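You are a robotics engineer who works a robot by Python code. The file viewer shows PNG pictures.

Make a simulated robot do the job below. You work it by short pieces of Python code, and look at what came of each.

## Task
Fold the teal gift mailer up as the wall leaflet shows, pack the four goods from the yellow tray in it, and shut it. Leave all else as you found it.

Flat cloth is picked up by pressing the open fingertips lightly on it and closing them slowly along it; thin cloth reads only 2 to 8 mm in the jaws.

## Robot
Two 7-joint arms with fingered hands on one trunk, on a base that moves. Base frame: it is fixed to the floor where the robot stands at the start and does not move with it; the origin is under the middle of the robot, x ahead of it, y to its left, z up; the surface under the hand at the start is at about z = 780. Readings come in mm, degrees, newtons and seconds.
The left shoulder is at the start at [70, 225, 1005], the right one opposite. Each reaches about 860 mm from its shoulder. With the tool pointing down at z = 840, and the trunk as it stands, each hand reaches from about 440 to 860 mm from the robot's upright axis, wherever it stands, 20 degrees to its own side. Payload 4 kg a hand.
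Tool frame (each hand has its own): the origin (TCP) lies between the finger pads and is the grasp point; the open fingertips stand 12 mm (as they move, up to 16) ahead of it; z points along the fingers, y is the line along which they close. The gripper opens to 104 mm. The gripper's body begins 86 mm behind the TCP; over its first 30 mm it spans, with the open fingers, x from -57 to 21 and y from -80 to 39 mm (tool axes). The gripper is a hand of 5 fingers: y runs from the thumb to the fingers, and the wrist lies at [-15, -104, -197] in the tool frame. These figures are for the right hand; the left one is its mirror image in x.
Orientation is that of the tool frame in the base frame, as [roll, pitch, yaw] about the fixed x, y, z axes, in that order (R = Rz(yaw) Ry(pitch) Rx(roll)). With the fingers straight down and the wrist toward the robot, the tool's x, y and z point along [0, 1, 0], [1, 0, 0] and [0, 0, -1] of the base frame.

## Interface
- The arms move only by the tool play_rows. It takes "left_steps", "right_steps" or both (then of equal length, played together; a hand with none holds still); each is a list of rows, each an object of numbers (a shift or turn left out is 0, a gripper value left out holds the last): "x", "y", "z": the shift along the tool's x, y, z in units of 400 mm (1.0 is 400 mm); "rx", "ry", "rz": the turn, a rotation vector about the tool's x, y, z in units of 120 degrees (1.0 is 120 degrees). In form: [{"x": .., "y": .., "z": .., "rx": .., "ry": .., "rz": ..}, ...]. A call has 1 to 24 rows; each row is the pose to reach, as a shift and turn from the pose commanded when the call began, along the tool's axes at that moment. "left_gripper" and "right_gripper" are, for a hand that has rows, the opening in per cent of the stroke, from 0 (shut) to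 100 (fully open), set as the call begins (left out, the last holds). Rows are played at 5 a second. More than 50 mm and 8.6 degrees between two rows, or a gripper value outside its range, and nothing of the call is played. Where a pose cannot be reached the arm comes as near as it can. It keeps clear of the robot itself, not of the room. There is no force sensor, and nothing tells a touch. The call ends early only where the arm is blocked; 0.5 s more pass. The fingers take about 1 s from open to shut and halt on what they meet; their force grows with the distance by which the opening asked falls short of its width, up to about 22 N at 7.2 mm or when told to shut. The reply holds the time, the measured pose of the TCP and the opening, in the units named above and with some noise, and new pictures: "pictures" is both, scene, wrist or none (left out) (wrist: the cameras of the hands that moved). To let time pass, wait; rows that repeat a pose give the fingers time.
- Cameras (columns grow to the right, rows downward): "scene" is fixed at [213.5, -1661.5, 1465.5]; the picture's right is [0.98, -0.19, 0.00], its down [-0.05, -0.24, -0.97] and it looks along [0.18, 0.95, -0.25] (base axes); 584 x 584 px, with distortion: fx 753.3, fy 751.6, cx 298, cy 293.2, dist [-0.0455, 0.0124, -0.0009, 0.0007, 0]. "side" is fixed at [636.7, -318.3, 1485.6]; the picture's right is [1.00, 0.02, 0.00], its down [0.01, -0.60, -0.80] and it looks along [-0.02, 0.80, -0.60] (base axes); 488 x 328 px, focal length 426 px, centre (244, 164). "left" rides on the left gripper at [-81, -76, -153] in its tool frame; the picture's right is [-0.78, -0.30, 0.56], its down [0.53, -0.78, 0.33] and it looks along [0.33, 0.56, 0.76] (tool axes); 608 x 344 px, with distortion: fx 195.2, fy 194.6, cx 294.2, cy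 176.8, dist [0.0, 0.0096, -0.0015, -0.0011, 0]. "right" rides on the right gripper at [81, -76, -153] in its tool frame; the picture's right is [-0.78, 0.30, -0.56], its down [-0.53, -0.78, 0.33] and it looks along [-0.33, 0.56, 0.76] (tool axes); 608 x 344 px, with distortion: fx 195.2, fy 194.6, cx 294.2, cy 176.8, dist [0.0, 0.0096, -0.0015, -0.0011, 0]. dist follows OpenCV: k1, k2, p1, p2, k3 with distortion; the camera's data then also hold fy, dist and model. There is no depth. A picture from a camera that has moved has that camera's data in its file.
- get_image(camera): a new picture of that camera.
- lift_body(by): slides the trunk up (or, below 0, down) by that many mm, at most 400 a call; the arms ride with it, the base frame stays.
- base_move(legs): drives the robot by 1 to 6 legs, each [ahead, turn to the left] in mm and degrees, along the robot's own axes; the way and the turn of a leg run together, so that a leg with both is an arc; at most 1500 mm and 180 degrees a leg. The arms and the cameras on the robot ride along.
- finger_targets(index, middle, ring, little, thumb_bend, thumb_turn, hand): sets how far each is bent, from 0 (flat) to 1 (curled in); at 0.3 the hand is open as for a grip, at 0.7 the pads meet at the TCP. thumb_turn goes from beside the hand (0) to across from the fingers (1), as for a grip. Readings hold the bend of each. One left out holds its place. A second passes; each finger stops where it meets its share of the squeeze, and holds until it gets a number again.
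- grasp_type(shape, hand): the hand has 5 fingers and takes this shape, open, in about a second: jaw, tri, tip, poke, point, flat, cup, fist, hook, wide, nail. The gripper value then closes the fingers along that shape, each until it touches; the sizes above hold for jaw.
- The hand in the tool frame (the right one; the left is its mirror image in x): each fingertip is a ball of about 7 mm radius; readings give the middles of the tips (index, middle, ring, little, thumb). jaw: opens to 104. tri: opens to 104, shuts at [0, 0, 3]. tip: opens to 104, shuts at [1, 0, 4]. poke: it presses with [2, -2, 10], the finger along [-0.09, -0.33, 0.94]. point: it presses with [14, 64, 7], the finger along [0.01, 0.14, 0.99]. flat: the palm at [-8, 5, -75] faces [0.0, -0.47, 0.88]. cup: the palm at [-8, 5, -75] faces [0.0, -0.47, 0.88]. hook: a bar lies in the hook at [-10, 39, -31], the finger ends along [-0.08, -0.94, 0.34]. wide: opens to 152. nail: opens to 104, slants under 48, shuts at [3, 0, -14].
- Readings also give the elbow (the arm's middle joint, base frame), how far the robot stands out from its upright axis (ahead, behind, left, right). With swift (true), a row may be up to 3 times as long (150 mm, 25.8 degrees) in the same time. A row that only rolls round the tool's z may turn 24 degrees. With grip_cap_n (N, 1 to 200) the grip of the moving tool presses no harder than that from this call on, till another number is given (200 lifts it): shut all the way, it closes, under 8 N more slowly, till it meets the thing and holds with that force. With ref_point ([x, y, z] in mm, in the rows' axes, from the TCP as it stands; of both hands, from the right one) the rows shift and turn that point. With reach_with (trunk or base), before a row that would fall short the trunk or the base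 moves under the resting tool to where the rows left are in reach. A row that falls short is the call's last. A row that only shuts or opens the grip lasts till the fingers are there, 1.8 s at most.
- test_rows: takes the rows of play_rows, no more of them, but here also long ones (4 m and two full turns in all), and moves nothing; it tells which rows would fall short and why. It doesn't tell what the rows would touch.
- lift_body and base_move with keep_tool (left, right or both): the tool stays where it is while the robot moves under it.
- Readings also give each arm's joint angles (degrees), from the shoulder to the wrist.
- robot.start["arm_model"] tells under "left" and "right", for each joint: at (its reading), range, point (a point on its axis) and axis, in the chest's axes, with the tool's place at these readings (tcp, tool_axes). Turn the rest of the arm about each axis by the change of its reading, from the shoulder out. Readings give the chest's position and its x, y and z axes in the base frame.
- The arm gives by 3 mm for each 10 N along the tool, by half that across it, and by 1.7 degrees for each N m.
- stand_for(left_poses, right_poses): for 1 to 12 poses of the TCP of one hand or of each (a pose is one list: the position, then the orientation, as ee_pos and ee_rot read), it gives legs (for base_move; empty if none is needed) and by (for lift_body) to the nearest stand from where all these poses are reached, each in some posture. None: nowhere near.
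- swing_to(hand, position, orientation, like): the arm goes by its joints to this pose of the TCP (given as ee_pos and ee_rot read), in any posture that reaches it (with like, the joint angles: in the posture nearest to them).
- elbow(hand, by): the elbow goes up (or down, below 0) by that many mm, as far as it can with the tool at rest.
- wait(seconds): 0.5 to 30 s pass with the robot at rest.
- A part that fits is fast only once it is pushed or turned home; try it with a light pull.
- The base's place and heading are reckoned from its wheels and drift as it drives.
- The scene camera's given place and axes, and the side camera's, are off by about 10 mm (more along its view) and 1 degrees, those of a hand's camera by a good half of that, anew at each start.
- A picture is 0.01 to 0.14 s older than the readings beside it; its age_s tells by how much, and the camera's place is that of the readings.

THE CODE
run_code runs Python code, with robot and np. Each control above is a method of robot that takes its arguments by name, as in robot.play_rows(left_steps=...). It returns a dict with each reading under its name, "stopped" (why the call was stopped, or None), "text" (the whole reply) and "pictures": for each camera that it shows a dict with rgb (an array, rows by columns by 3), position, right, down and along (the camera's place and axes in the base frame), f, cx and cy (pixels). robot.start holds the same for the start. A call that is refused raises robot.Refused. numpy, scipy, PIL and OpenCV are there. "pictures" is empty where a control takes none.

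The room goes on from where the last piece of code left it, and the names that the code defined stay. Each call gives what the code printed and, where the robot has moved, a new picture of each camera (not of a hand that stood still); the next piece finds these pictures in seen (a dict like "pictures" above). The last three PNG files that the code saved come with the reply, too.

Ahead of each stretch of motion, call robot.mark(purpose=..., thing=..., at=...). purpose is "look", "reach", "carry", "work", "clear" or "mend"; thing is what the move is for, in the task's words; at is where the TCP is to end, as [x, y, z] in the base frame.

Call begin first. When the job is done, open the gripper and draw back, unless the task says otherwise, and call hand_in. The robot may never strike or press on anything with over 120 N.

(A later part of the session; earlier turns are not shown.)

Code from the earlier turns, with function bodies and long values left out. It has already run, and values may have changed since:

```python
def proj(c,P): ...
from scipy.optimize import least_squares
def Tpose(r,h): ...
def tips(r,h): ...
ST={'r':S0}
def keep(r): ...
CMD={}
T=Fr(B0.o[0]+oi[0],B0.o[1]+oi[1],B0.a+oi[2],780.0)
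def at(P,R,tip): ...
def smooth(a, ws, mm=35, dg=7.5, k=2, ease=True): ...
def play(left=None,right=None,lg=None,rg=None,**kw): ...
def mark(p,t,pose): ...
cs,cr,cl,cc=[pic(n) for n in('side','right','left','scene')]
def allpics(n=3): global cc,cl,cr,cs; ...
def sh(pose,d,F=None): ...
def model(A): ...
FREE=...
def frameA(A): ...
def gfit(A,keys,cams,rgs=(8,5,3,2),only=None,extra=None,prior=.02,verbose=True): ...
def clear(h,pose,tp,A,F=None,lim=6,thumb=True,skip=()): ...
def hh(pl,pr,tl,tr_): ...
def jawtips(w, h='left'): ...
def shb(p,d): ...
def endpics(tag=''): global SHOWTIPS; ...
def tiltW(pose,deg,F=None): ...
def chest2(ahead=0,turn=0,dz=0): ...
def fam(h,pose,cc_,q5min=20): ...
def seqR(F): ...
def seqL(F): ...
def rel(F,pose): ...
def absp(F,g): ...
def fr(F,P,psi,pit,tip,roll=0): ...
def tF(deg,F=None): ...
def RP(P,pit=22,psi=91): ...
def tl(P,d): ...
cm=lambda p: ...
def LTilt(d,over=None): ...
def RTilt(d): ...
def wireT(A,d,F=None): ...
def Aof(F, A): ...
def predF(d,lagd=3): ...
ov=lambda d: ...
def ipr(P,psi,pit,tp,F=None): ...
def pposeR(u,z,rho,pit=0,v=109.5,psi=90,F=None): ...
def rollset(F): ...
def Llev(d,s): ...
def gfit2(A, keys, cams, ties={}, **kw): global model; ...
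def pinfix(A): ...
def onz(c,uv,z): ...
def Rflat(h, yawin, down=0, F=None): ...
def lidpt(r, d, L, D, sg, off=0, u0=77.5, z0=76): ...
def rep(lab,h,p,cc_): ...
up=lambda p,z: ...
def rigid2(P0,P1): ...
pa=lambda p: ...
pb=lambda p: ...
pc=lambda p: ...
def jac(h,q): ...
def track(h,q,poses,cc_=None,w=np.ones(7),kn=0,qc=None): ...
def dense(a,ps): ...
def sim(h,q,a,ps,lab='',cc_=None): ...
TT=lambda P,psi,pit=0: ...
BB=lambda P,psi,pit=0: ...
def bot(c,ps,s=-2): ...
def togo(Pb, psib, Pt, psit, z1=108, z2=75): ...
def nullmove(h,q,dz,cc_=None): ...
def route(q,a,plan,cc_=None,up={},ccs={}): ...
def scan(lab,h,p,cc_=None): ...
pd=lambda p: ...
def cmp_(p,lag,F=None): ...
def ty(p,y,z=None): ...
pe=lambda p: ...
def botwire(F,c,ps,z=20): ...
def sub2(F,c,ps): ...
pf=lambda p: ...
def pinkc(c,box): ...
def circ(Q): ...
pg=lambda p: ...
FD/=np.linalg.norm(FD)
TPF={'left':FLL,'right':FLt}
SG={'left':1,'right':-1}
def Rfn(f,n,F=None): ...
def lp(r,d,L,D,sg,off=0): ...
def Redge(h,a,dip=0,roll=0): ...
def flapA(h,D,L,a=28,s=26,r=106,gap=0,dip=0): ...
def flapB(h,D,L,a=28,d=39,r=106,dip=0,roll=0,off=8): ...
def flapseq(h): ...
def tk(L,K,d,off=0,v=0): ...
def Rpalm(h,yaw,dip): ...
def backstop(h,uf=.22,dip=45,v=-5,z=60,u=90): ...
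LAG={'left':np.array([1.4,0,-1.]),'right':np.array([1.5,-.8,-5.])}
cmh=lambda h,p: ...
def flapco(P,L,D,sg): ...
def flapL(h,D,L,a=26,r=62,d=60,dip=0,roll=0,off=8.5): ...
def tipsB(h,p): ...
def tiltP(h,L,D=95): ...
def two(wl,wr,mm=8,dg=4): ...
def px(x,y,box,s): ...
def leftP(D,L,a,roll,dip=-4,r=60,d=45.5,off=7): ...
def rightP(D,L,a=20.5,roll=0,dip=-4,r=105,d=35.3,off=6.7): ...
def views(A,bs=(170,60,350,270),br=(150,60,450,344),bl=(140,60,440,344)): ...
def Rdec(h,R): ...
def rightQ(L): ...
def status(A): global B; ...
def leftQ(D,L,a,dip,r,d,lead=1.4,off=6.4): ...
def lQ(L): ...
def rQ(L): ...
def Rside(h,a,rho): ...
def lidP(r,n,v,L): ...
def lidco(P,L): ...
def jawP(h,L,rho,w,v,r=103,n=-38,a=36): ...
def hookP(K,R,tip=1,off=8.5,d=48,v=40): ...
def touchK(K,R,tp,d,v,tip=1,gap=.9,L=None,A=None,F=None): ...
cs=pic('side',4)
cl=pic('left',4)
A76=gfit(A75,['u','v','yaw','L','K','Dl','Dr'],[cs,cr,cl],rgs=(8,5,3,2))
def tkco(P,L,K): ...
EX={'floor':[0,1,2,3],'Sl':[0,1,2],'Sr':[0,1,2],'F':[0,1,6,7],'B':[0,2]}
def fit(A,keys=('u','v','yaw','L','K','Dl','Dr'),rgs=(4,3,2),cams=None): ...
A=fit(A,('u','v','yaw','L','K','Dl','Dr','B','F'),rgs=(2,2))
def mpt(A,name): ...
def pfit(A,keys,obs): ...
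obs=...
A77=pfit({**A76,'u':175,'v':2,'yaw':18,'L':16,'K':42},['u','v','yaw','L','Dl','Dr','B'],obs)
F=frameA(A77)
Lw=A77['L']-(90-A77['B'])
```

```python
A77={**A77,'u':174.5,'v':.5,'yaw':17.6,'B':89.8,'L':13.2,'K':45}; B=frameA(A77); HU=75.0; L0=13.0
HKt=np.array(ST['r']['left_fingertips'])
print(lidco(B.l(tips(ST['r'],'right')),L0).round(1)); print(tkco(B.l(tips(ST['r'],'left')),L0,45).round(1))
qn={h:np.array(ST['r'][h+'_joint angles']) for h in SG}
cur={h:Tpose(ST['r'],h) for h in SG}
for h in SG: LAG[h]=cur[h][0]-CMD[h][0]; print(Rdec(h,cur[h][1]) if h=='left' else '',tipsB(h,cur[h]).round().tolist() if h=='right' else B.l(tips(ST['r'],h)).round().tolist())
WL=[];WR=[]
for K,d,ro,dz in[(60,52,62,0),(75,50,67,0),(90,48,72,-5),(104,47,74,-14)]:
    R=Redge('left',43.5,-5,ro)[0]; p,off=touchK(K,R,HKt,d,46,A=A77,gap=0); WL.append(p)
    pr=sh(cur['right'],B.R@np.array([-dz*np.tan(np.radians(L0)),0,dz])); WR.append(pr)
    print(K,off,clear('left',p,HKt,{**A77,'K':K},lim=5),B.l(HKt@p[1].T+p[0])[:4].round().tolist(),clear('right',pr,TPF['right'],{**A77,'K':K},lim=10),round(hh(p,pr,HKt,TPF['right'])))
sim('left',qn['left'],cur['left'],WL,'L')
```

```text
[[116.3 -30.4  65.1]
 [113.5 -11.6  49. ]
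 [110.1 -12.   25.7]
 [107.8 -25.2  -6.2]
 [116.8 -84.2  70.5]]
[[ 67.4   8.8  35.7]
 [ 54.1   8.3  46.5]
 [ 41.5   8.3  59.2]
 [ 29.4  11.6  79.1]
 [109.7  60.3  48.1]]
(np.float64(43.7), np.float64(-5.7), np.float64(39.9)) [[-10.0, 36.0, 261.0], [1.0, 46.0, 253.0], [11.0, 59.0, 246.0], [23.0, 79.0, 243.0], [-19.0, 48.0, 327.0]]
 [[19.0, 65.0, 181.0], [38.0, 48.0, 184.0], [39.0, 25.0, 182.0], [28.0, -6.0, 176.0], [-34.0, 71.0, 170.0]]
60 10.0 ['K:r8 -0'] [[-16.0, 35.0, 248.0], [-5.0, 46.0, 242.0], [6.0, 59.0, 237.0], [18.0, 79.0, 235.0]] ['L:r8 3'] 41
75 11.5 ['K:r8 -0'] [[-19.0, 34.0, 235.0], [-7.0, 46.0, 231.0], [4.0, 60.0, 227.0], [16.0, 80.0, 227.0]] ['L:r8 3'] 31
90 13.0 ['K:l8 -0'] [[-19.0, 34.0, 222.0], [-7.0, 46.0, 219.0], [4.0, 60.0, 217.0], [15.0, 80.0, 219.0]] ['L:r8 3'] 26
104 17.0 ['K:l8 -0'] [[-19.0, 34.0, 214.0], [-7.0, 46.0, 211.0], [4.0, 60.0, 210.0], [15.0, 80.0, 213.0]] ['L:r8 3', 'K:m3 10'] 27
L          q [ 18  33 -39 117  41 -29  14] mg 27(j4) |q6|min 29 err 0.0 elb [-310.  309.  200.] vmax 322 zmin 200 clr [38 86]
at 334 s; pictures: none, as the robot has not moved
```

```python
WL=[];WR=[]
for K,d,ro,dz in[(60,52,62,0),(75,51,67,0),(90,51,72,-5),(105,51,74,-14)]:
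    R=Redge('left',43.5,-5,ro)[0]; p,off=touchK(K,R,HKt,d,46,A=A77,gap=-.5); WL.append(cmh('left',p))
    WR.append(sh(CMD['right'],B.R@np.array([-dz*np.tan(np.radians(L0)),0,dz])))
rl,rr=two(WL,WR,mm=12,dg=5.5); print(len(rl))
mark('work','tuck of the mailer',WL[-1])
r=play(rl,rr)
allpics()
A78={**A77,'K':103}
print(lidco(B.l(tips(ST['r'],'right')),L0).round(1)); print(tkco(B.l(tips(ST['r'],'left')),L0,103).round(1))
views(A78,(170,40,350,280),(150,0,500,300),(150,60,500,344))
```

```text
7
[[101.1 -28.6  65.5]
 [ 99.  -10.2  48.2]
 [ 95.8  -9.2  24.8]
 [ 92.4 -23.8  -5.8]
 [102.3 -82.3  71.1]]
[[63.2 24.9 36.1]
 [52.6 16.9 46.8]
 [42.4  9.3 58.5]
 [32.3  9.  80.8]
 [54.5 91.9 31.8]]
at 336 s; pictures: scene, right, left, side, a.png, b.png, c.png
```

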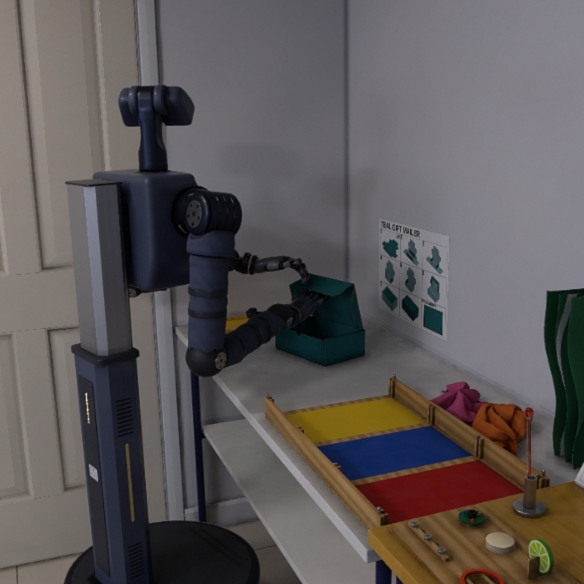

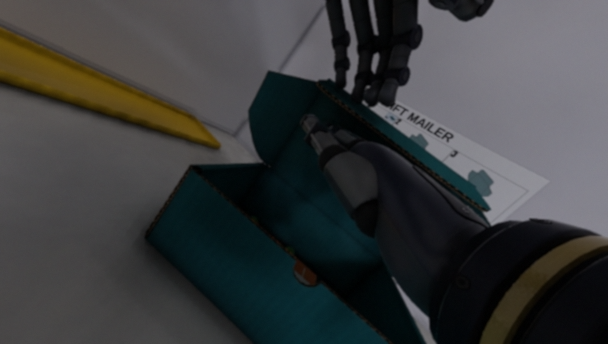

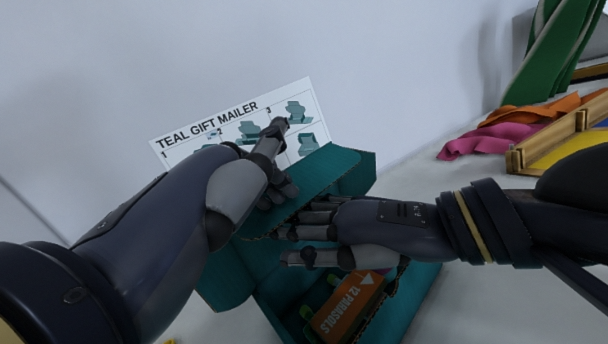

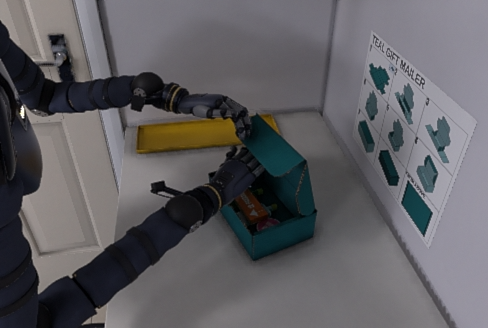

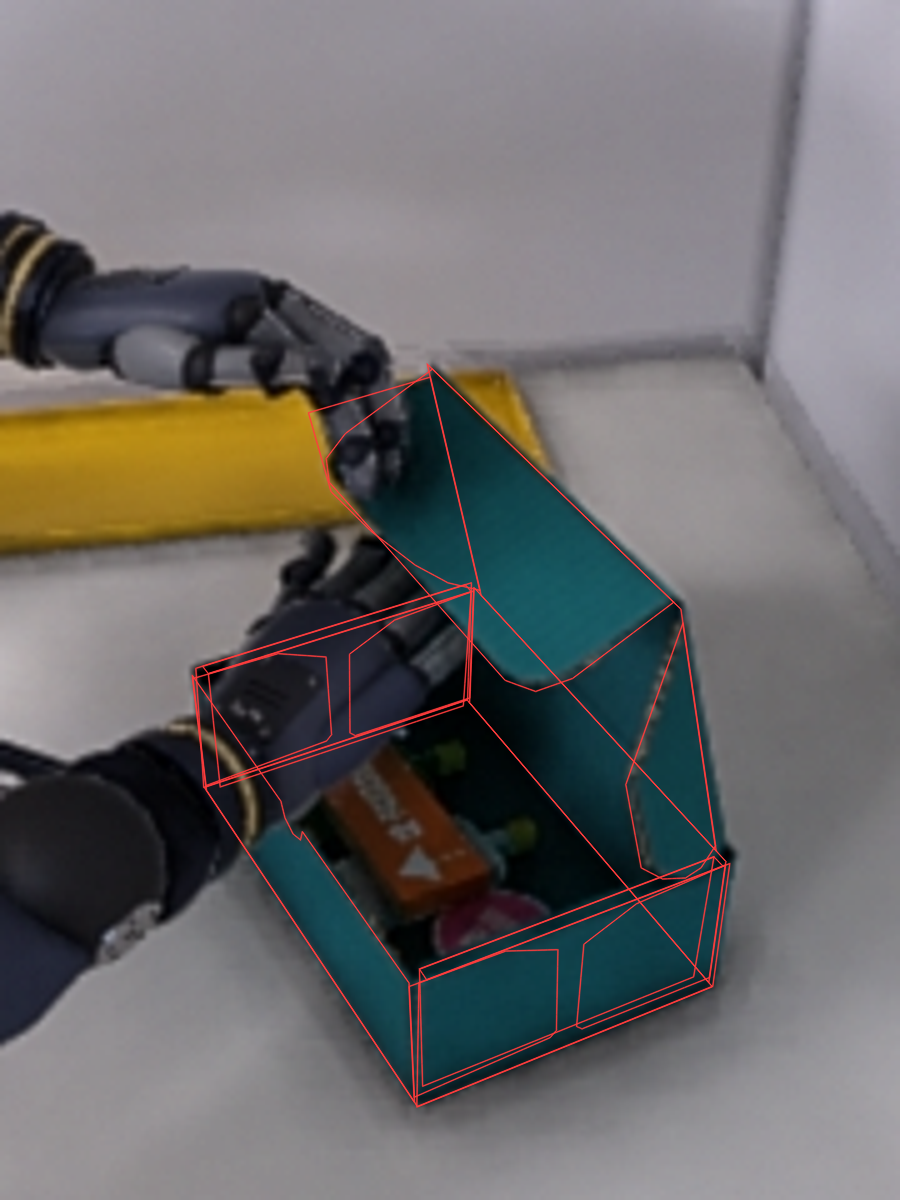

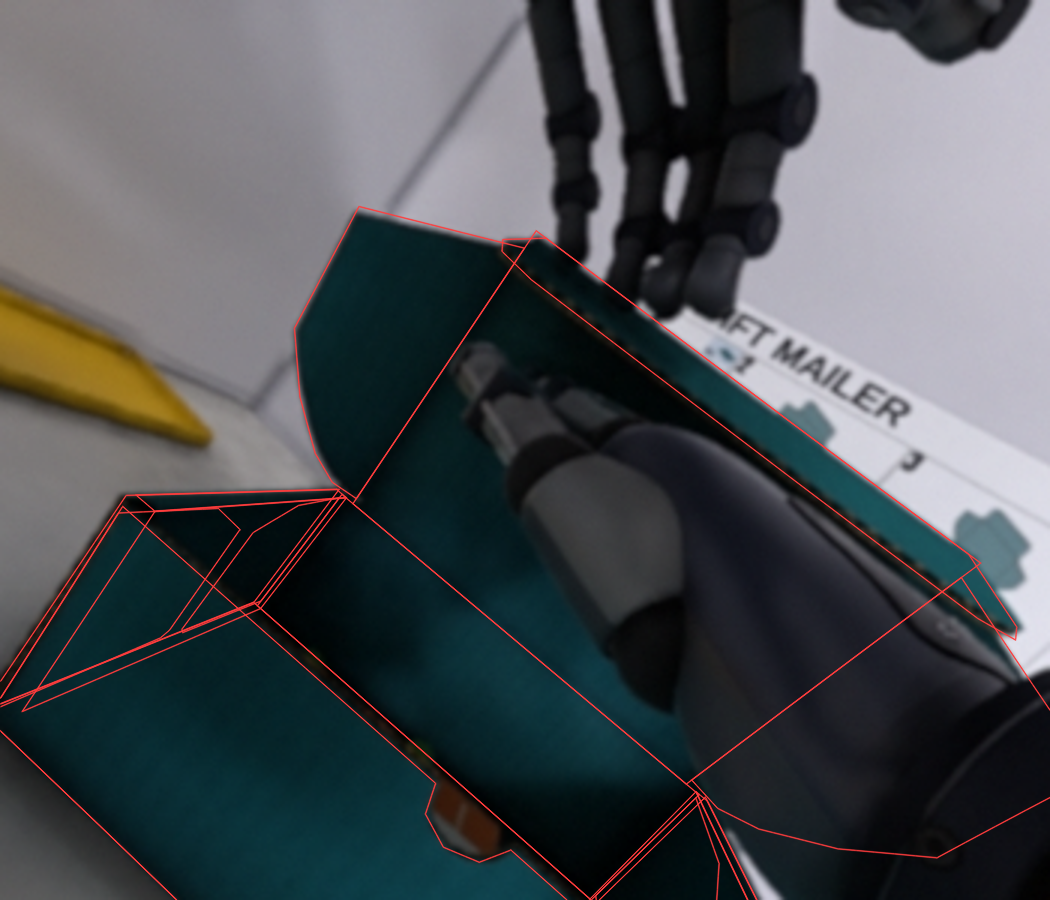

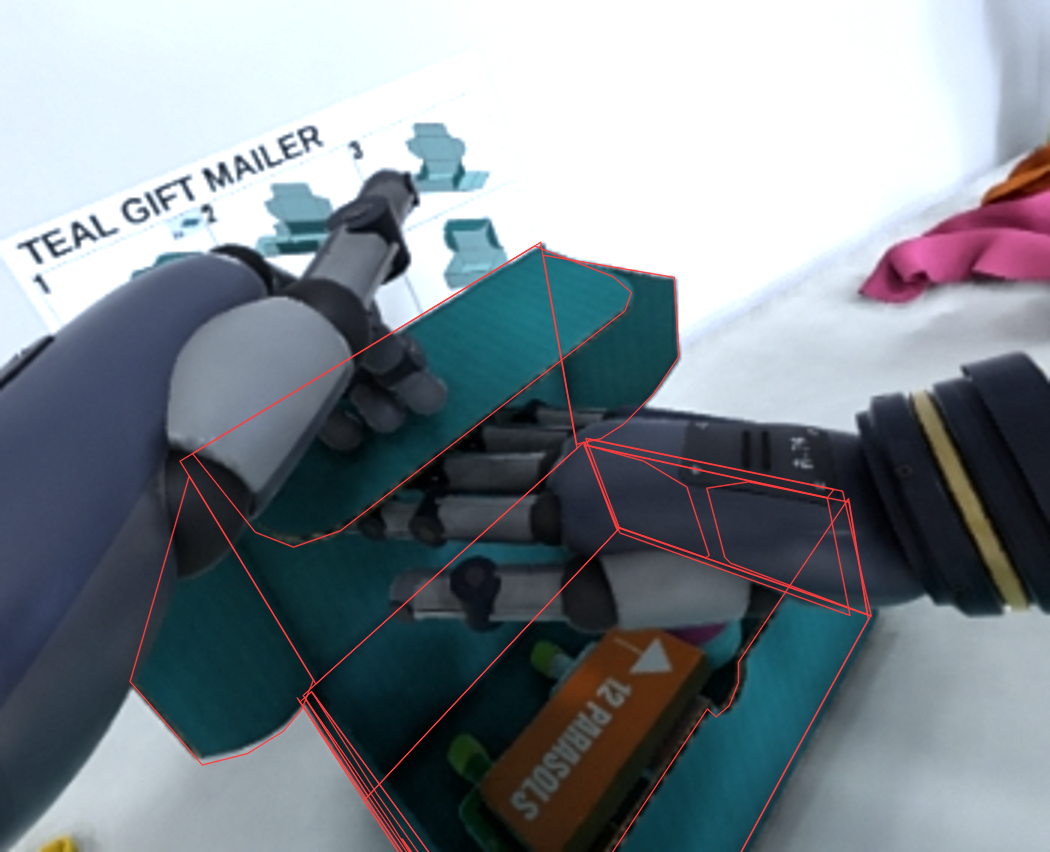

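```python
qn={h:np.array(ST['r'][h+'_joint angles']) for h in SG}; cur={h:Tpose(ST['r'],h) for h in SG}
HKt=np.array(ST['r']['left_fingertips'])
Ar={**A78,'B':87.8,'L':7,'K':50}; HU=78.; L1=5
def jawP(h,L,roll,w,v,r=108,n=-36,a=45): return at(B.w(lidP(r,n,SG[h]*v,L)),Rside(h,a,roll),jawtips(w,h)[4])
preL=sh(jawP('left',L1,10,45,200),B.R@np.array([-8,0,12.])); preR=sh(jawP('right',L1,10,45,200),B.R@np.array([-25,0,0.]))
a1=at(B.w([8,78,270]),Redge('left',43.5,-5,62)[0],HKt[1])
a2=at(B.w([45,165,268]),Redge('left',44,-6,32)[0],HKt[1])
pl_=smooth(cur['left'],[a1,a2,preL],mm=34,dg=7.8)
b1=at(B.w([-12,-40,170]),Rpalm('right',30,-8),TPF['right'][1])
b2=at(B.w([-8,-180,175]),Redge('right',38,-8,40)[0],TPF['right'][1])
b3=at(B.w([60,-205,182]),Redge('right',43,-8,12)[0],TPF['right'][1])
pr_=smooth(cur['right'],[b1,b2,b3,preR],mm=40,dg=7.8); print(len(pl_),len(pr_))
n=max(len(pr_),len(pl_)); pr2=pr_+[pr_[-1]]*(n-len(pr_)); pl2=pl_+[pl_[-1]]*(n-len(pl_))
for i,(a,b) in enumerate(zip(pl2,pr2)): print(i,clear('left',a,HKt,Ar,lim=14),clear('right',b,TPF['right'],Ar,lim=16),clear('right',b,TPF['right'],A78,lim=12),round(hh(a,b,HKt,TPF['right'])))
ql=sim('left',qn['left'],cur['left'],pl_,'L'); qr=sim('right',qn['right'],cur['right'],pr_,'R')
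for h,q,prev in(('left',ql,preL),('right',qr,preR)):
    print('open',clear(h,prev,jawtips(104,h),Ar,lim=30))
    for lab,L,ro,w,v,n_ in[('pre',L1,14,45,165,-36),('in',L1,14,45,95,-36),('L20',20,26,32,95,-34),('L38',38,38,32,95,-34),('L54',54,46,32,95,-34)]:
        p=jawP(h,L,ro,w,v,n=n_); q=sim(h,q,prev,[p],h[0]+lab); prev=p; tp=jawtips(w,h)
        print('    ',lidco(B.l(tp@p[1].T+p[0]),L).round().tolist(),clear(h,p,tp,{**Ar,'L':L+2.2,'Dl':46 if v>150 else 116,'Dr':55 if v>150 else 116},lim=25,skip=('floor','B','ebl','ebr','Il','Ir','Sl','Sr')))
```

```text
11 16
0 ['K:r4 -1'] [] ['L:r8 12', 'K:m4 10'] 43
1 ['K:r7 -8'] [] ['K:m5 8'] 83
2 ['K:r8 -0'] [] ['K:m7 8'] 130
3 ['K:m8 11'] [] ['K:m7 4'] 171
4 [] [] ['K:m7 6', 'Dr:l8 8'] 208
5 [] [] ['K:i8 11', 'Dr:r8 3'] 248
6 [] ['Dr:r8 16'] ['Dr:r8 2'] 283
7 [] [] ['Dr:m8 3'] 311
8 [] [] [] 337
9 ['WALL 35'] [] [] 358
10 ['WALL 30'] [] [] 368
11 ['WALL 30'] [] [] 372
12 ['WALL 30'] [] [] 375
13 ['WALL 30'] [] [] 378
14 ['WALL 30'] [] [] 382
15 ['WALL 30'] [] [] 386
L          q [ 28  28 -23  65 133 -59 -17] mg 26(j4) |q6|min 25 err 0.0 elb [-255.  307.  214.] vmax 371 zmin 203 clr [-8 23]
R          q [ 51  52 -83  55  16  67 132] mg 26(j2) |q6|min 0 err 0.0 elb [  32. -490.  329.] vmax -331 zmin 137
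open ['WALL 30']
lpre       q [ 29  23 -23  61 132 -59 -24] mg 31(j5) |q6|min 59 err 0.0 elb [-238.  287.  207.] vmax 301 zmin 207 clr [68 32]
     [[123.0, 20.0, 154.0], [106.0, 23.0, 154.0], [91.0, 26.0, 158.0], [76.0, 33.0, 169.0], [108.0, -36.0, 165.0]] ['Dl:t10 12']
lin        q [ 29  18 -27  65 129 -51 -23] mg 32(j5) |q6|min 51 err 0.0 elb [-225.  260.  197.] vmax 283 zmin 197 clr [91 61]
     [[123.0, 20.0, 84.0], [106.0, 23.0, 84.0], [91.0, 26.0, 88.0], [76.0, 33.0, 99.0], [108.0, -36.0, 95.0]] ['L:i8 13', 'K:i8 24', 'Dl:t10 0']
lL20       q [ 24  16 -22  67 131 -56 -38] mg 33(j5) |q6|min 52 err 0.0 elb [-246.  244.  180.] vmax 257 zmin 180 clr [119 118]
     [[119.0, 11.0, 86.0], [102.0, 12.0, 86.0], [86.0, 15.0, 90.0], [72.0, 21.0, 101.0], [108.0, -34.0, 95.0]] ['L:i8 3', 'K:i8 22', 'Dl:t10 -0']
lL38       q [ 20  14 -18  64 132 -64 -54] mg 32(j5) |q6|min 58 err 0.0 elb [-256.  227.  169.] vmax 240 zmin 169 clr [133 124]
     [[114.0, 11.0, 86.0], [97.0, 11.0, 86.0], [81.0, 12.0, 90.0], [66.0, 17.0, 101.0], [108.0, -34.0, 95.0]] ['L:m8 4', 'Dl:t10 -0']
lL54       q [ 20  12 -16  58 133 -71 -66] mg 31(j5) |q6|min 67 err 0.0 elb [-254.  215.  166.] vmax 223 zmin 166 clr [151 129]
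     [[108.0, 12.0, 86.0], [91.0, 9.0, 86.0], [75.0, 8.0, 90.0], [59.0, 10.0, 101.0], [108.0, -34.0, 95.0]] ['L:r8 0', 'Dl:t10 -0']
open []
rpre       q [ 52  47 -81  55  16  63 128] mg 40(j7) |q6|min 63 err 0.0 elb [  43. -463.  318.] vmax -463 zmin 318
     [[123.0, 20.0, -154.0], [106.0, 23.0, -154.0], [91.0, 26.0, -158.0], [76.0, 33.0, -169.0], [108.0, -36.0, -165.0]] ['Dr:t10 22']
rin        q [ 51  44 -80  63  17  53 125] mg 44(j7) |q6|min 53 err 0.0 elb [  46. -449.  309.] vmax -449 zmin 309
     [[123.0, 20.0, -84.0], [106.0, 23.0, -84.0], [91.0, 26.0, -88.0], [76.0, 33.0, -99.0], [108.0, -36.0, -95.0]] ['L:i8 13', 'K:i8 24', 'Dr:t10 0']
rL20       q [ 45  44 -76  64  17  58 110] mg 50(j7) |q6|min 54 err 0.0 elb [  30. -458.  292.] vmax -451 zmin 292
     [[119.0, 11.0, -86.0], [102.0, 12.0, -86.0], [86.0, 15.0, -90.0], [72.0, 21.0, -101.0], [108.0, -34.0, -95.0]] ['L:i8 3', 'K:i8 22', 'Dr:t10 -0']
rL38       q [ 40  43 -73  62  16  66  97] mg 49(j6) |q6|min 59 err 0.0 elb [  17. -454.  273.] vmax -454 zmin 273
     [[114.0, 11.0, -86.0], [97.0, 11.0, -86.0], [81.0, 12.0, -90.0], [66.0, 17.0, -101.0], [108.0, -34.0, -95.0]] ['L:i8 4', 'Dr:t10 -0']
rL54       q [ 37  39 -72  56  14  73  89] mg 42(j6) |q6|min 68 err 0.0 elb [  11. -440.  256.] vmax -440 zmin 256
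     [[108.0, 12.0, -86.0], [91.0, 9.0, -86.0], [75.0, 8.0, -90.0], [59.0, 10.0, -101.0], [108.0, -34.0, -95.0]] ['L:r8 0', 'Dr:t10 -0']
at 336 s; pictures: none, as the robot has not moved
```

```python
AJ=41
preL=sh(jawP('left',L1,12,45,182,a=AJ),B.R@np.array([-5,0,6.])); preR=sh(jawP('right',L1,12,45,185,a=AJ),B.R@np.array([-12,0,0.]))
print(B.l(HKt@preL[1].T+preL[0]).round().tolist(),tipsB('right',preR).round().tolist())
for (p1,r1),(p2,r2) in[(([10,66,268],(40,-10,52)),([52,140,258],(38,-14,18))),(([10,60,268],(38,-12,48)),([55,132,256],(36,-16,10))),(([10,66,268],(43,-12,50)),([60,135,255],(40,-18,14)))]:
    a1=at(B.w(p1),Redge('left',*r1)[0],HKt[1]); a2=at(B.w(p2),Redge('left',*r2)[0],HKt[1])
    pl_=smooth(cur['left'],[a1,a2,preL],mm=34,dg=7.8); sim('left',qn['left'],cur['left'],pl_,f'L{len(pl_)}')
    print([clear('left',a,HKt,Ar,lim=14) for a in pl_])
for W in[[([-5,-30,168],(32,-8,62)),([-15,-130,168],(38,-8,22)),([25,-205,178],(42,-10,4))],[([-5,-30,168],(36,-10,62)),([-15,-130,168],(44,-12,25)),([25,-205,178],(44,-12,4))],[([0,-20,165],(30,-10,55)),([-18,-120,165],(34,-10,10)),([20,-200,176],(40,-10,0))]]:
    bs=[at(B.w(p),Redge('right',*r_)[0],TPF['right'][1]) for p,r_ in W]
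    pr_=smooth(cur['right'],bs+[preR],mm=40,dg=7.8); sim('right',qn['right'],cur['right'],pr_,f'R{len(pr_)}')
    print([clear('right',a,TPF['right'],Ar,lim=16) for a in pr_])
```

```text
[[83.0, 172.0, 204.0], [89.0, 173.0, 188.0], [95.0, 174.0, 171.0], [100.0, 187.0, 152.0], [108.0, 220.0, 244.0]] [[145.0, -204.0, 219.0], [159.0, -198.0, 198.0], [156.0, -204.0, 175.0], [141.0, -218.0, 149.0], [102.0, -231.0, 239.0]]
L11        q [ 25  27 -22  67 134 -54 -21] mg 27(j4) |q6|min 13 err 0.0 elb [-262.  296.  203.] vmax 360 zmin 198 clr [-2 45]
[['K:r4 -0'], ['K:r6 -8'], ['K:l8 -6'], ['K:r8 -2'], ['K:r8 1'], ['K:m8 10'], [], [], [], [], []]
L12        q [ 26  27 -23  67 135 -53 -21] mg 27(j4) |q6|min 8 err 0.0 elb [-263.  298.  204.] vmax 358 zmin 188 clr [ 0 45]
[['K:r4 1'], ['K:r5 -8'], ['K:r7 -8'], ['K:l8 -7'], ['K:l8 -2'], ['K:r8 0'], ['K:r8 6'], [], [], [], [], []]
L11        q [ 26  28 -25  67 137 -52 -22] mg 27(j4) |q6|min 11 err 0.0 elb [-263.  303.  208.] vmax 367 zmin 194 clr [-5 41]
[['K:r4 0'], ['K:r5 -6'], ['K:r7 -4'], ['K:r8 -3'], ['K:r8 1'], ['K:r8 6'], [], [], [], [], []]
R16        q [ 53  52 -87  59  24  62 125] mg 25(j2) |q6|min 0 err 0.0 elb [  35. -487.  333.] vmax -329 zmin 136
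[[], [], [], [], [], [], [], [], [], [], [], [], [], [], [], []]
R16        q [ 55  52 -92  59  28  63 123] mg 26(j2) |q6|min 2 err 0.0 elb [  40. -486.  339.] vmax -331 zmin 136
[[], [], [], [], [], [], [], [], [], ['Dr:m8 16'], [], [], [], [], [], []]
R18        q [ 51  52 -84  59  22  62 126] mg 25(j2) |q6|min 1 err 0.0 elb [  32. -488.  328.] vmax -326 zmin 136
[[], [], [], [], [], [], [], [], [], [], [], [], [], [], [], [], [], []]
at 336 s; pictures: none, as the robot has not moved
```

```python
def pq(h,ps):
    q=qn[h]; prev=cur[h]
    for p in ps:
        o=track(h,q,dense(prev,[p])); q=o[-1][0]; prev=p
        W=p[0]+p[1]@np.array([15 if h=='left' else -15,-104,-197])
        print(q.round().astype(int),'elb',T.l(o[-1][1]).round(),'wr',T.l(W).round(),'hand',(T.R.T@p[1]@FD).round(2),'fore',(T.R.T@(W-o[-1][1])/np.linalg.norm(W-o[-1][1])).round(2))
pq('right',pr_); print(); pq('left',pl_)
```

```text
[-10   3 -19 108  21 -19 -17] elb [-241. -335.  137.] wr [   4. -144.  158.] hand [0.72 0.68 0.13] fore [0.79 0.61 0.07]
[-10   9 -20 109  30 -18 -14] elb [-231. -367.  140.] wr [   6. -166.  156.] hand [0.7  0.7  0.14] fore [0.76 0.65 0.05]
[-10  16 -22 110  39 -15 -10] elb [-218. -402.  147.] wr [   7. -187.  152.] hand [0.69 0.71 0.15] fore [0.72 0.69 0.01]
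[ -9  24 -25 110  49  -9  -7] elb [-198. -439.  161.] wr [   9. -208.  146.] hand [0.68 0.72 0.16] fore [ 0.67  0.74 -0.05]
[ -6  34 -33 110  59  -1  -2] elb [-166. -480.  185.] wr [  11. -227.  140.] hand [0.67 0.73 0.17] fore [ 0.57  0.81 -0.14]
[  1  45 -45 109  64  10   8] elb [-120. -514.  221.] wr [  16. -248.  136.] hand [0.66 0.73 0.17] fore [ 0.44  0.86 -0.27]
[  9  52 -55 109  62  18  23] elb [ -88. -533.  254.] wr [  23. -268.  135.] hand [0.65 0.74 0.17] fore [ 0.36  0.85 -0.38]
[ 14  57 -63 108  58  25  38] elb [ -71. -544.  277.] wr [  30. -288.  133.] hand [0.64 0.75 0.17] fore [ 0.33  0.82 -0.47]
[ 18  60 -69 106  53  31  51] elb [ -61. -551.  295.] wr [  36. -306.  129.] hand [0.63 0.76 0.17] fore [ 0.31  0.79 -0.53]
[ 21  62 -73 105  50  36  63] elb [ -56. -556.  307.] wr [  41. -323.  125.] hand [0.63 0.76 0.17] fore [ 0.31  0.75 -0.58]
[ 23  64 -76 103  46  42  74] elb [ -53. -560.  317.] wr [  47. -341.  121.] hand [0.61 0.77 0.17] fore [ 0.32  0.71 -0.63]
[ 27  66 -79  99  42  48  88] elb [ -48. -565.  331.] wr [  69. -368.  120.] hand [0.59 0.79 0.17] fore [ 0.37  0.63 -0.68]
[ 31  67 -81  93  36  54 100] elb [ -41. -566.  342.] wr [ 100. -397.  122.] hand [0.56 0.81 0.17] fore [ 0.46  0.54 -0.7 ]
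[ 35  67 -82  86  32  59 111] elb [ -32. -561.  345.] wr [ 137. -418.  126.] hand [0.53 0.83 0.17] fore [ 0.54  0.46 -0.7 ]
[ 40  63 -82  79  29  60 117] elb [ -16. -546.  339.] wr [ 176. -413.  134.] hand [0.52 0.84 0.17] fore [ 0.62  0.43 -0.66]
[ 44  59 -83  72  26  59 121] elb [   3. -526.  334.] wr [ 214. -402.  142.] hand [0.51 0.84 0.16] fore [ 0.68  0.4  -0.62]
[ 49  54 -83  64  23  60 124] elb [  22. -502.  330.] wr [ 251. -392.  150.] hand [0.51 0.85 0.16] fore [ 0.74  0.35 -0.58]
[ 51  52 -84  59  22  62 126] elb [  32. -488.  328.] wr [ 270. -386.  155.] hand [0.51 0.85 0.16] fore [ 0.76  0.33 -0.56]

[ 19  35 -39 117  45 -26  15] elb [-314.  317.  206.] wr [-44. 178. 274.] hand [ 0.89 -0.44  0.12] fore [ 0.87 -0.45  0.22]
[ 22  38 -41 115  56 -21  15] elb [-308.  334.  221.] wr [-36. 195. 279.] hand [ 0.89 -0.43  0.15] fore [ 0.87 -0.45  0.19]
[ 26  41 -44 113  70 -16  12] elb [-301.  352.  239.] wr [-27. 211. 282.] hand [ 0.89 -0.43  0.18] fore [ 0.88 -0.45  0.14]
[ 30  44 -48 110  98 -11  -6] elb [-297.  367.  257.] wr [-19. 228. 278.] hand [ 0.88 -0.42  0.21] fore [ 0.89 -0.45  0.07]
[ 23  38 -37 105 114 -20 -19] elb [-305.  340.  226.] wr [ -9. 249. 263.] hand [ 0.88 -0.41  0.24] fore [ 0.95 -0.29  0.12]
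[ 20  34 -30 100 122 -28 -24] elb [-305.  320.  209.] wr [ -0. 270. 246.] hand [ 0.88 -0.4   0.26] fore [ 0.98 -0.16  0.12]
[ 19  31 -26  94 128 -34 -26] elb [-300.  306.  199.] wr [  9. 288. 228.] hand [ 0.88 -0.39  0.28] fore [ 0.99 -0.06  0.09]
[ 20  29 -23  88 134 -40 -26] elb [-293.  296.  194.] wr [ 18. 306. 209.] hand [ 0.88 -0.37  0.29] fore [1.   0.03 0.05]
[ 22  28 -23  80 136 -46 -24] elb [-283.  297.  198.] wr [ 27. 329. 187.] hand [ 0.89 -0.38  0.25] fore [ 0.99  0.1  -0.03]
[ 25  28 -24  72 137 -50 -23] elb [-271.  301.  204.] wr [ 34. 352. 169.] hand [ 0.9  -0.39  0.19] fore [ 0.98  0.16 -0.11]
[ 26  28 -25  67 137 -52 -22] elb [-263.  303.  208.] wr [ 38. 363. 161.] hand [ 0.9  -0.4   0.16] fore [ 0.97  0.19 -0.15]
at 336 s; pictures: none, as the robot has not moved
```

```python
for (p1,r1),(p2,r2) in[(([22,60,268],(47,-6,60)),([70,130,268],(48,-8,28))),(([25,58,270],(50,-8,58)),([70,125,266],(50,-10,25))),(([25,58,270],(46,-8,62)),([75,125,268],(44,-8,30)))]:
    a1=at(B.w(p1),Redge('left',*r1)[0],HKt[1]); a2=at(B.w(p2),Redge('left',*r2)[0],HKt[1])
    pl_=smooth(cur['left'],[a1,a2,preL],mm=34,dg=7.8); sim('left',qn['left'],cur['left'],pl_,f'L{len(pl_)}')
    print([clear('left',a,HKt,Ar,lim=14) for a in pl_])
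for W in[[([10,-30,168],(44,-6,62)),([-2,-135,168],(54,-6,25)),([40,-195,178],(52,-8,6))],[([10,-30,168],(40,-4,60)),([-2,-135,168],(48,-2,20)),([40,-195,178],(48,-6,4))],[([10,-30,168],(48,-8,62)),([-2,-135,168],(60,-10,30)),([45,-190,178],(56,-10,10))]]:
    bs=[at(B.w(p),Redge('right',*r_)[0],TPF['right'][1]) for p,r_ in W]
    pr_=smooth(cur['right'],bs+[preR],mm=40,dg=7.8); sim('right',qn['right'],cur['right'],pr_,f'R{len(pr_)}')
    print([clear('right',a,TPF['right'],Ar,lim=16) for a in pr_])
```

```text
L10        q [ 26  27 -23  67 135 -53 -21] mg 27(j4) |q6|min 24 err 0.0 elb [-263.  298.  204.] vmax 361 zmin 204 clr [ 3 45]
[['K:r4 -6'], ['K:l8 -5'], ['K:i8 6'], [], [], [], [], [], [], []]
L11        q [ 26  28 -26  67 138 -52 -23] mg 26(j5) |q6|min 21 err 0.0 elb [-263.  305.  209.] vmax 365 zmin 205 clr [ 3 43]
[['K:r4 -6'], ['K:m7 -7'], ['K:i8 1'], ['K:i8 13'], [], [], [], [], [], [], []]
L10        q [ 26  27 -23  67 135 -53 -21] mg 27(j4) |q6|min 21 err 0.0 elb [-263.  298.  204.] vmax 361 zmin 204 clr [ 3 45]
[['K:r4 -6'], ['K:r8 -7'], ['K:i8 9'], [], [], [], [], [], [], []]
R16        q [  65   50 -112   59   42   67  117] mg 26(j2) |q6|min 4 err 0.0 elb [  58. -475.  364.] vmax -331 zmin 136
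[[], [], [], [], [], [], ['Dr:l6 14'], ['Dr:l8 8'], ['Dr:r7 10'], ['Dr:r8 6'], ['Dr:m8 7'], [], [], [], [], []]
R16        q [ 25  37 -20  59 144 -65 -26] mg 16(j5) |q6|min 8 err 0.0 elb [ -26. -450.  229.] vmax -329 zmin 136
[[], [], [], [], [], [], [], ['Dr:l8 13'], ['Dr:r7 13'], ['Dr:r8 9'], ['Dr:m8 5'], [], [], [], [], []]
R16        q [  66   50 -114   59   44   67  116] mg 26(j2) |q6|min 4 err 0.0 elb [  60. -473.  367.] vmax -332 zmin 136
[[], [], [], [], [], [], ['Dr:l6 12'], ['Dr:l7 4'], ['Dr:r7 7'], ['Dr:r8 2'], ['Dr:m8 5'], [], [], [], [], []]
at 336 s; pictures: none, as the robot has not moved
```

```python
for W in[[([22,50,268],(44,-6,66)),([85,85,282],(42,-8,48)),([100,150,255],(40,-12,18))],[([22,50,268],(44,-8,66)),([90,80,280],(42,-12,45)),([110,140,255],(40,-16,15))],[([22,50,268],(44,-6,66)),([95,75,282],(40,-8,52)),([115,135,250],(36,-12,20))]]:
    as_=[at(B.w(p),Redge('left',*r_)[0],HKt[1]) for p,r_ in W]
    pl_=smooth(cur['left'],as_+[preL],mm=34,dg=7.8); sim('left',qn['left'],cur['left'],pl_,f'L{len(pl_)}')
    print([clear('left',a,HKt,Ar,lim=14) for a in pl_])
for W in[[([5,-30,166],(34,2,66)),([-14,-140,166],(44,8,30)),([30,-208,176],(46,2,8))],[([5,-30,166],(34,0,60)),([-14,-140,166],(44,5,15)),([30,-208,176],(46,0,0))],[([5,-30,166],(36,4,70)),([-14,-140,164],(48,12,40)),([30,-208,176],(48,6,14))]]:
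    bs=[at(B.w(p),Redge('right',*r_)[0],TPF['right'][1]) for p,r_ in W]
    pr_=smooth(cur['right'],bs+[preR],mm=40,dg=7.8); sim('right',qn['right'],cur['right'],pr_,f'R{len(pr_)}')
    print([clear('right',a,TPF['right'],Ar,lim=16) for a in pr_])
```

```text
L11        q [ 25  25 -20  67 131 -55 -20] mg 27(j4) |q6|min 26 err 0.0 elb [-261.  289.  199.] vmax 344 zmin 199 clr [22 45]
[['K:r4 -6'], ['K:r8 -7'], [], [], [], [], [], [], [], [], []]
L12        q [ 25  26 -22  67 133 -54 -21] mg 27(j4) |q6|min 20 err 0.0 elb [-262.  295.  203.] vmax 348 zmin 201 clr [18 45]
[['K:r4 -6'], ['K:r8 -6'], ['K:i8 11'], [], [], [], [], [], [], [], [], []]
L12        q [ 25  24 -18  67 129 -55 -19] mg 27(j4) |q6|min 25 err 0.0 elb [-261.  286.  197.] vmax 336 zmin 197 clr [31 45]
[['K:r4 -6'], ['K:r8 -5'], ['K:i8 11'], [], [], [], [], [], [], [], [], []]
R16        q [ 23  28  -3  59 126 -71 -19] mg 25(j2) |q6|min 21 err 0.0 elb [ -36. -415.  205.] vmax -327 zmin 136
[[], [], [], [], [], [], [], [], [], [], [], [], [], [], [], []]
R17        q [ 23  30  -6  59 129 -70 -20] mg 25(j2) |q6|min 21 err 0.0 elb [ -35. -421.  208.] vmax -326 zmin 136
[[], [], [], [], [], [], [], [], [], [], [], [], [], [], [], [], []]
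R15        q [ 23  28  -2  59 125 -72 -19] mg 25(j2) |q6|min 22 err 0.0 elb [ -36. -413.  204.] vmax -328 zmin 136
[[], [], [], [], [], [], [], [], [], [], [], [], [], [], []]
at 336 s; pictures: none, as the robot has not moved
```

```python
W=[([5,-30,166],(34,2,66)),([-14,-140,166],(44,8,30)),([30,-208,176],(46,2,8))]
bs=[at(B.w(p),Redge('right',*r_)[0],TPF['right'][1]) for p,r_ in W]
pr_=smooth(cur['right'],bs+[preR],mm=40,dg=7.8)
W=[([22,50,268],(44,-6,66)),([95,75,282],(40,-8,52)),([115,135,250],(36,-12,20))]
as_=[at(B.w(p),Redge('left',*r_)[0],HKt[1]) for p,r_ in W]
pl_=smooth(cur['left'],as_+[preL],mm=27,dg=6.5); print(len(pl_),len(pr_))
mark('reach','dust flaps and lid of the mailer',preL)
r=play([cmh('left',p) for p in pl_],[cmh('right',p) for p in pr_])
r=keep(robot.grasp_type(shape='jaw',hand='left')); r=keep(robot.grasp_type(shape='jaw',hand='right'))
for h in SG:
    p=Tpose(r,h); print(h,B.l(tips(r,h)).round().tolist(),r[h+'_joint angles'],r[h+'_grip_width'],'lag',(B.R.T@(p[0]-CMD[h][0])).round(1))
allpics()
A79=gfit(Ar,['u','v','yaw','L','K','Dl','Dr'],[cs,cr,cl],rgs=(6,4,3,2))
views(A79,(170,40,350,280),(150,0,500,300),(110,0,460,300))
```

```text
14 16
left [[111.0, 170.0, 210.0], [116.0, 169.0, 193.0], [119.0, 173.0, 177.0], [122.0, 192.0, 162.0], [-1.0, 184.0, 179.0]] [24.0, 24.2, -17.7, 67.6, 128.9, -55.6, -19.3] 94.4 lag [-1.  -0.4  2. ]
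right [[116.0, -180.0, 203.0], [118.0, -178.0, 187.0], [125.0, -184.0, 170.0], [125.0, -202.0, 154.0], [3.0, -191.0, 183.0]] [24.0, 27.9, -3.6, 57.4, 125.5, -71.5, -19.0] 97.5 lag [ 3.9  1.1 -6.3]
u=174.7±0.4 v=-5.9±0.6 yaw=18.7±0.2 L=2.8±0.2 K=48.2±0.3 Dl=33.1±0.6 Dr=56.1±0.7 n [110, 25, 77] med 0.45
at 343 s; pictures: scene, right, left, side, a.png, b.png, c.png
```

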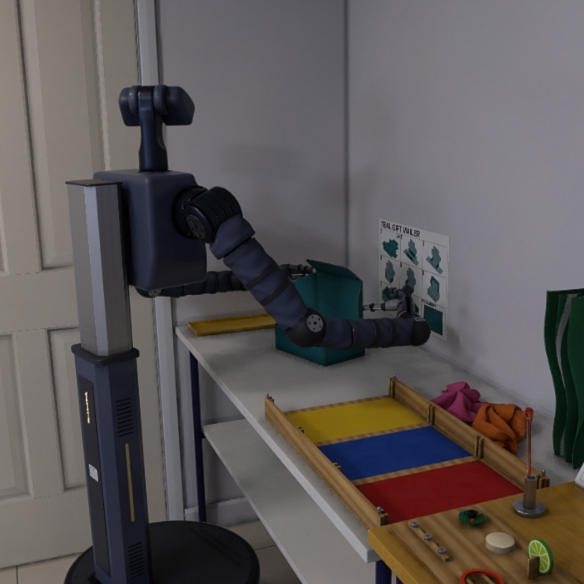

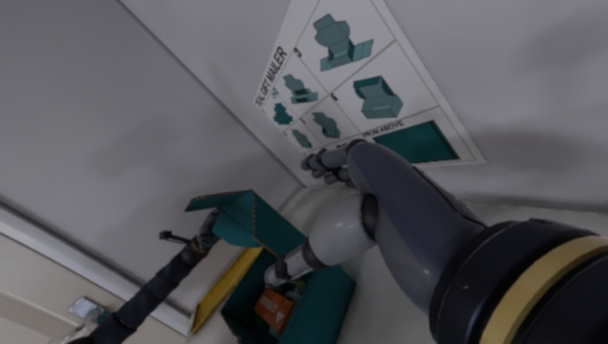

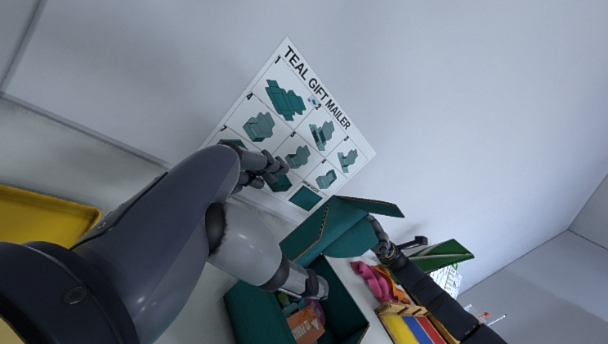

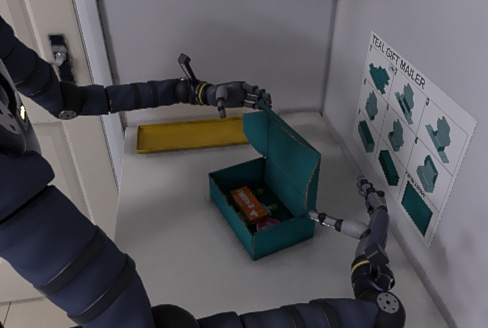

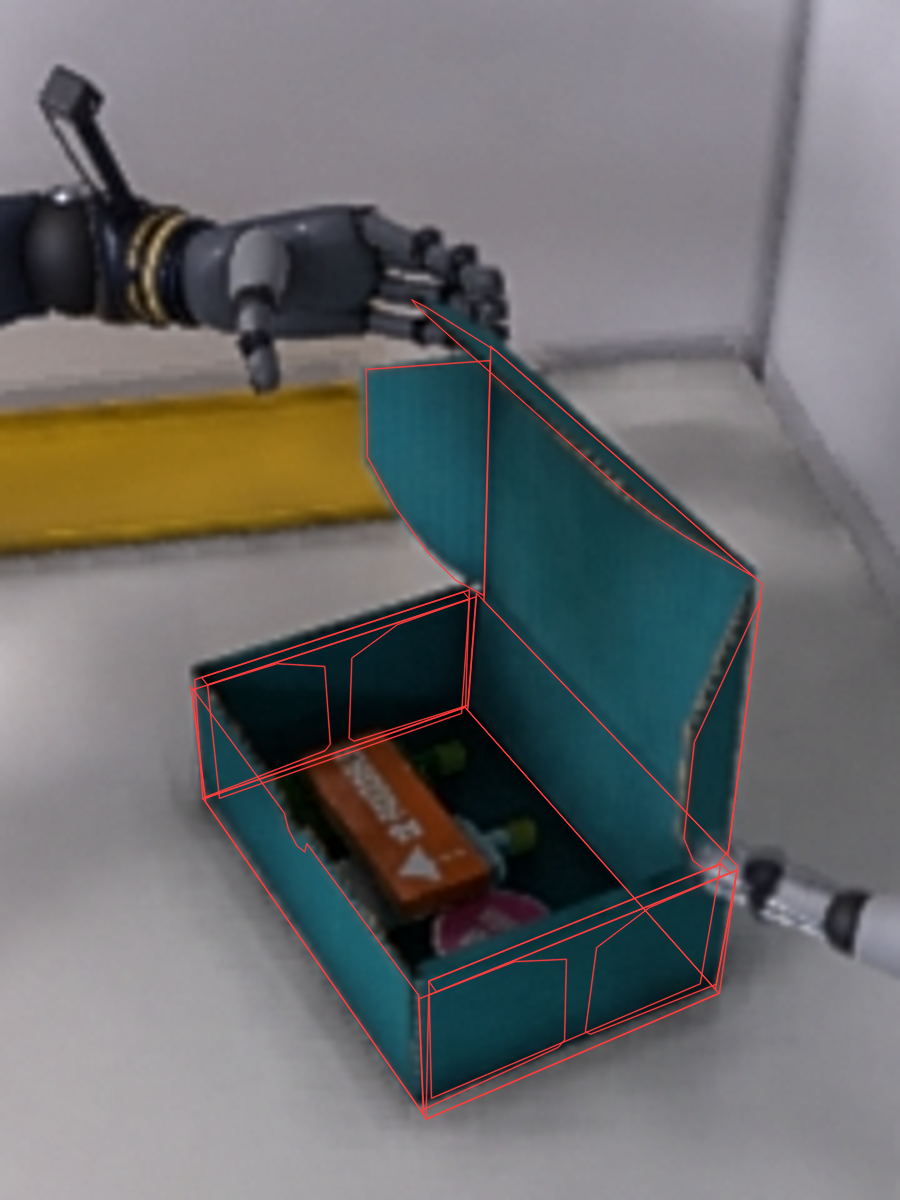

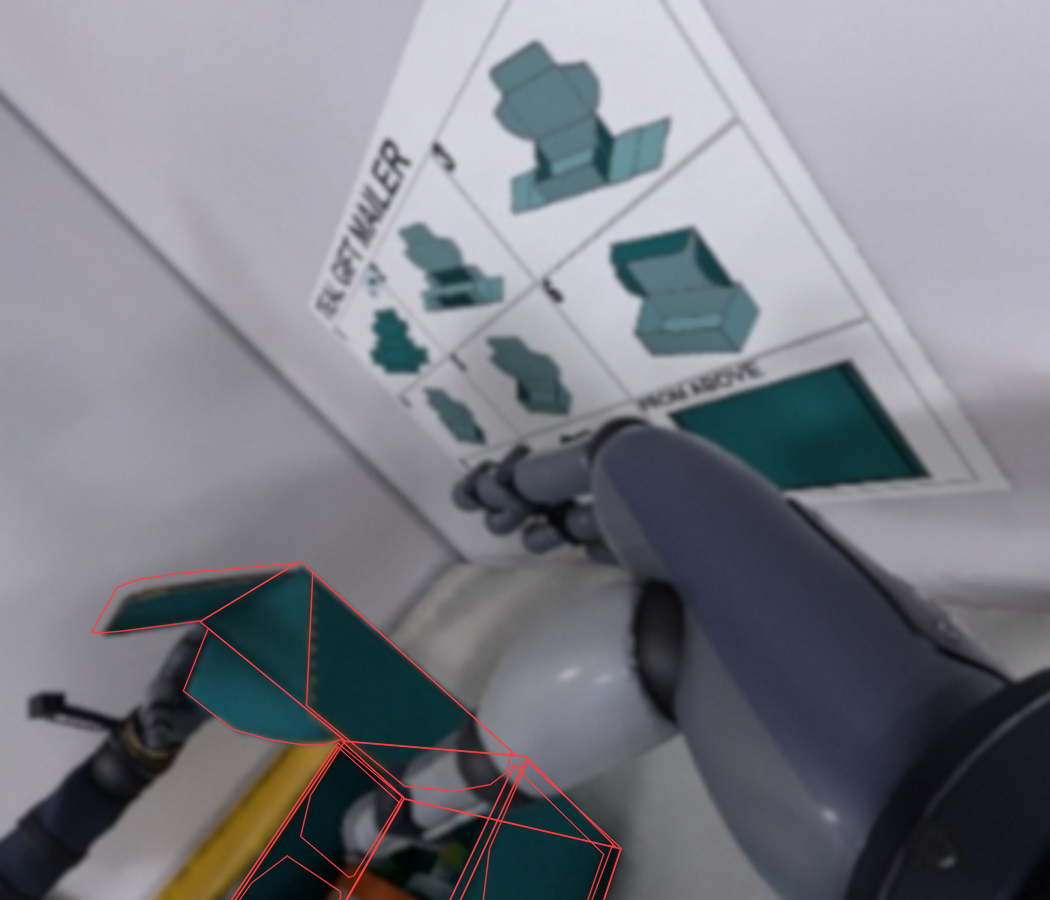

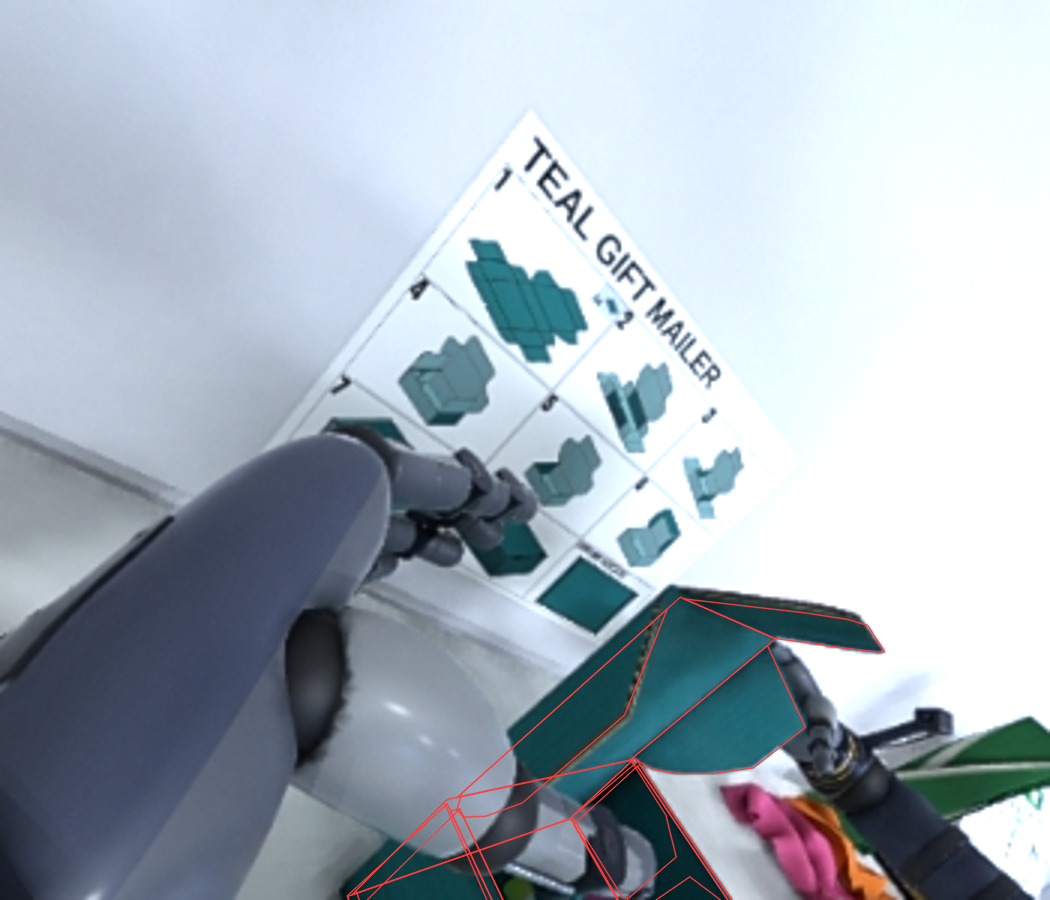

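```python
A={**Ar,'u':175.5,'v':-1,'yaw':17.8,'L':3,'K':50,'Dl':45.5,'Dr':55}
A=gfit(A,['u','v','yaw','L'],[cs,cr,cl],rgs=(3,2,2),only=('Dl','Dr','floor','Sl','Sr','L','Tl'),extra={'floor':[0,1,2,3],'Sl':[0,1,2],'Sr':[0,1,2],'L':[0,2]})
A=gfit(A,['K'],[cs,cr,cl],rgs=(3,2,2),only=('K',))
A79=A
views(A79,(190,90,340,280),(160,160,400,344),(200,170,420,344))
F=frameA(A79); Lw=A79['L']-(90-A79['B'])
for h in SG: print(lidco(F.l(tips(ST['r'],h)),Lw).round(1).tolist())
```

```text
u=175.1±0.2 v=-0.1±0.2 yaw=17.2±0.1 L=1.8±0.2 n [144, 37, 65] med 0.45
K=48.3±0.3 n [3, 1, 27] med 0.19
[[134.1, 30.8, 171.4], [117.3, 35.5, 170.5], [101.2, 38.9, 174.5], [86.6, 41.8, 193.8], [102.8, -81.4, 184.6]]
[[128.0, 37.8, -178.7], [111.3, 40.0, -176.1], [95.1, 46.9, -181.9], [78.4, 47.8, -200.3], [106.5, -74.5, -190.4]]
at 343 s; pictures: a.png, b.png, c.png
```

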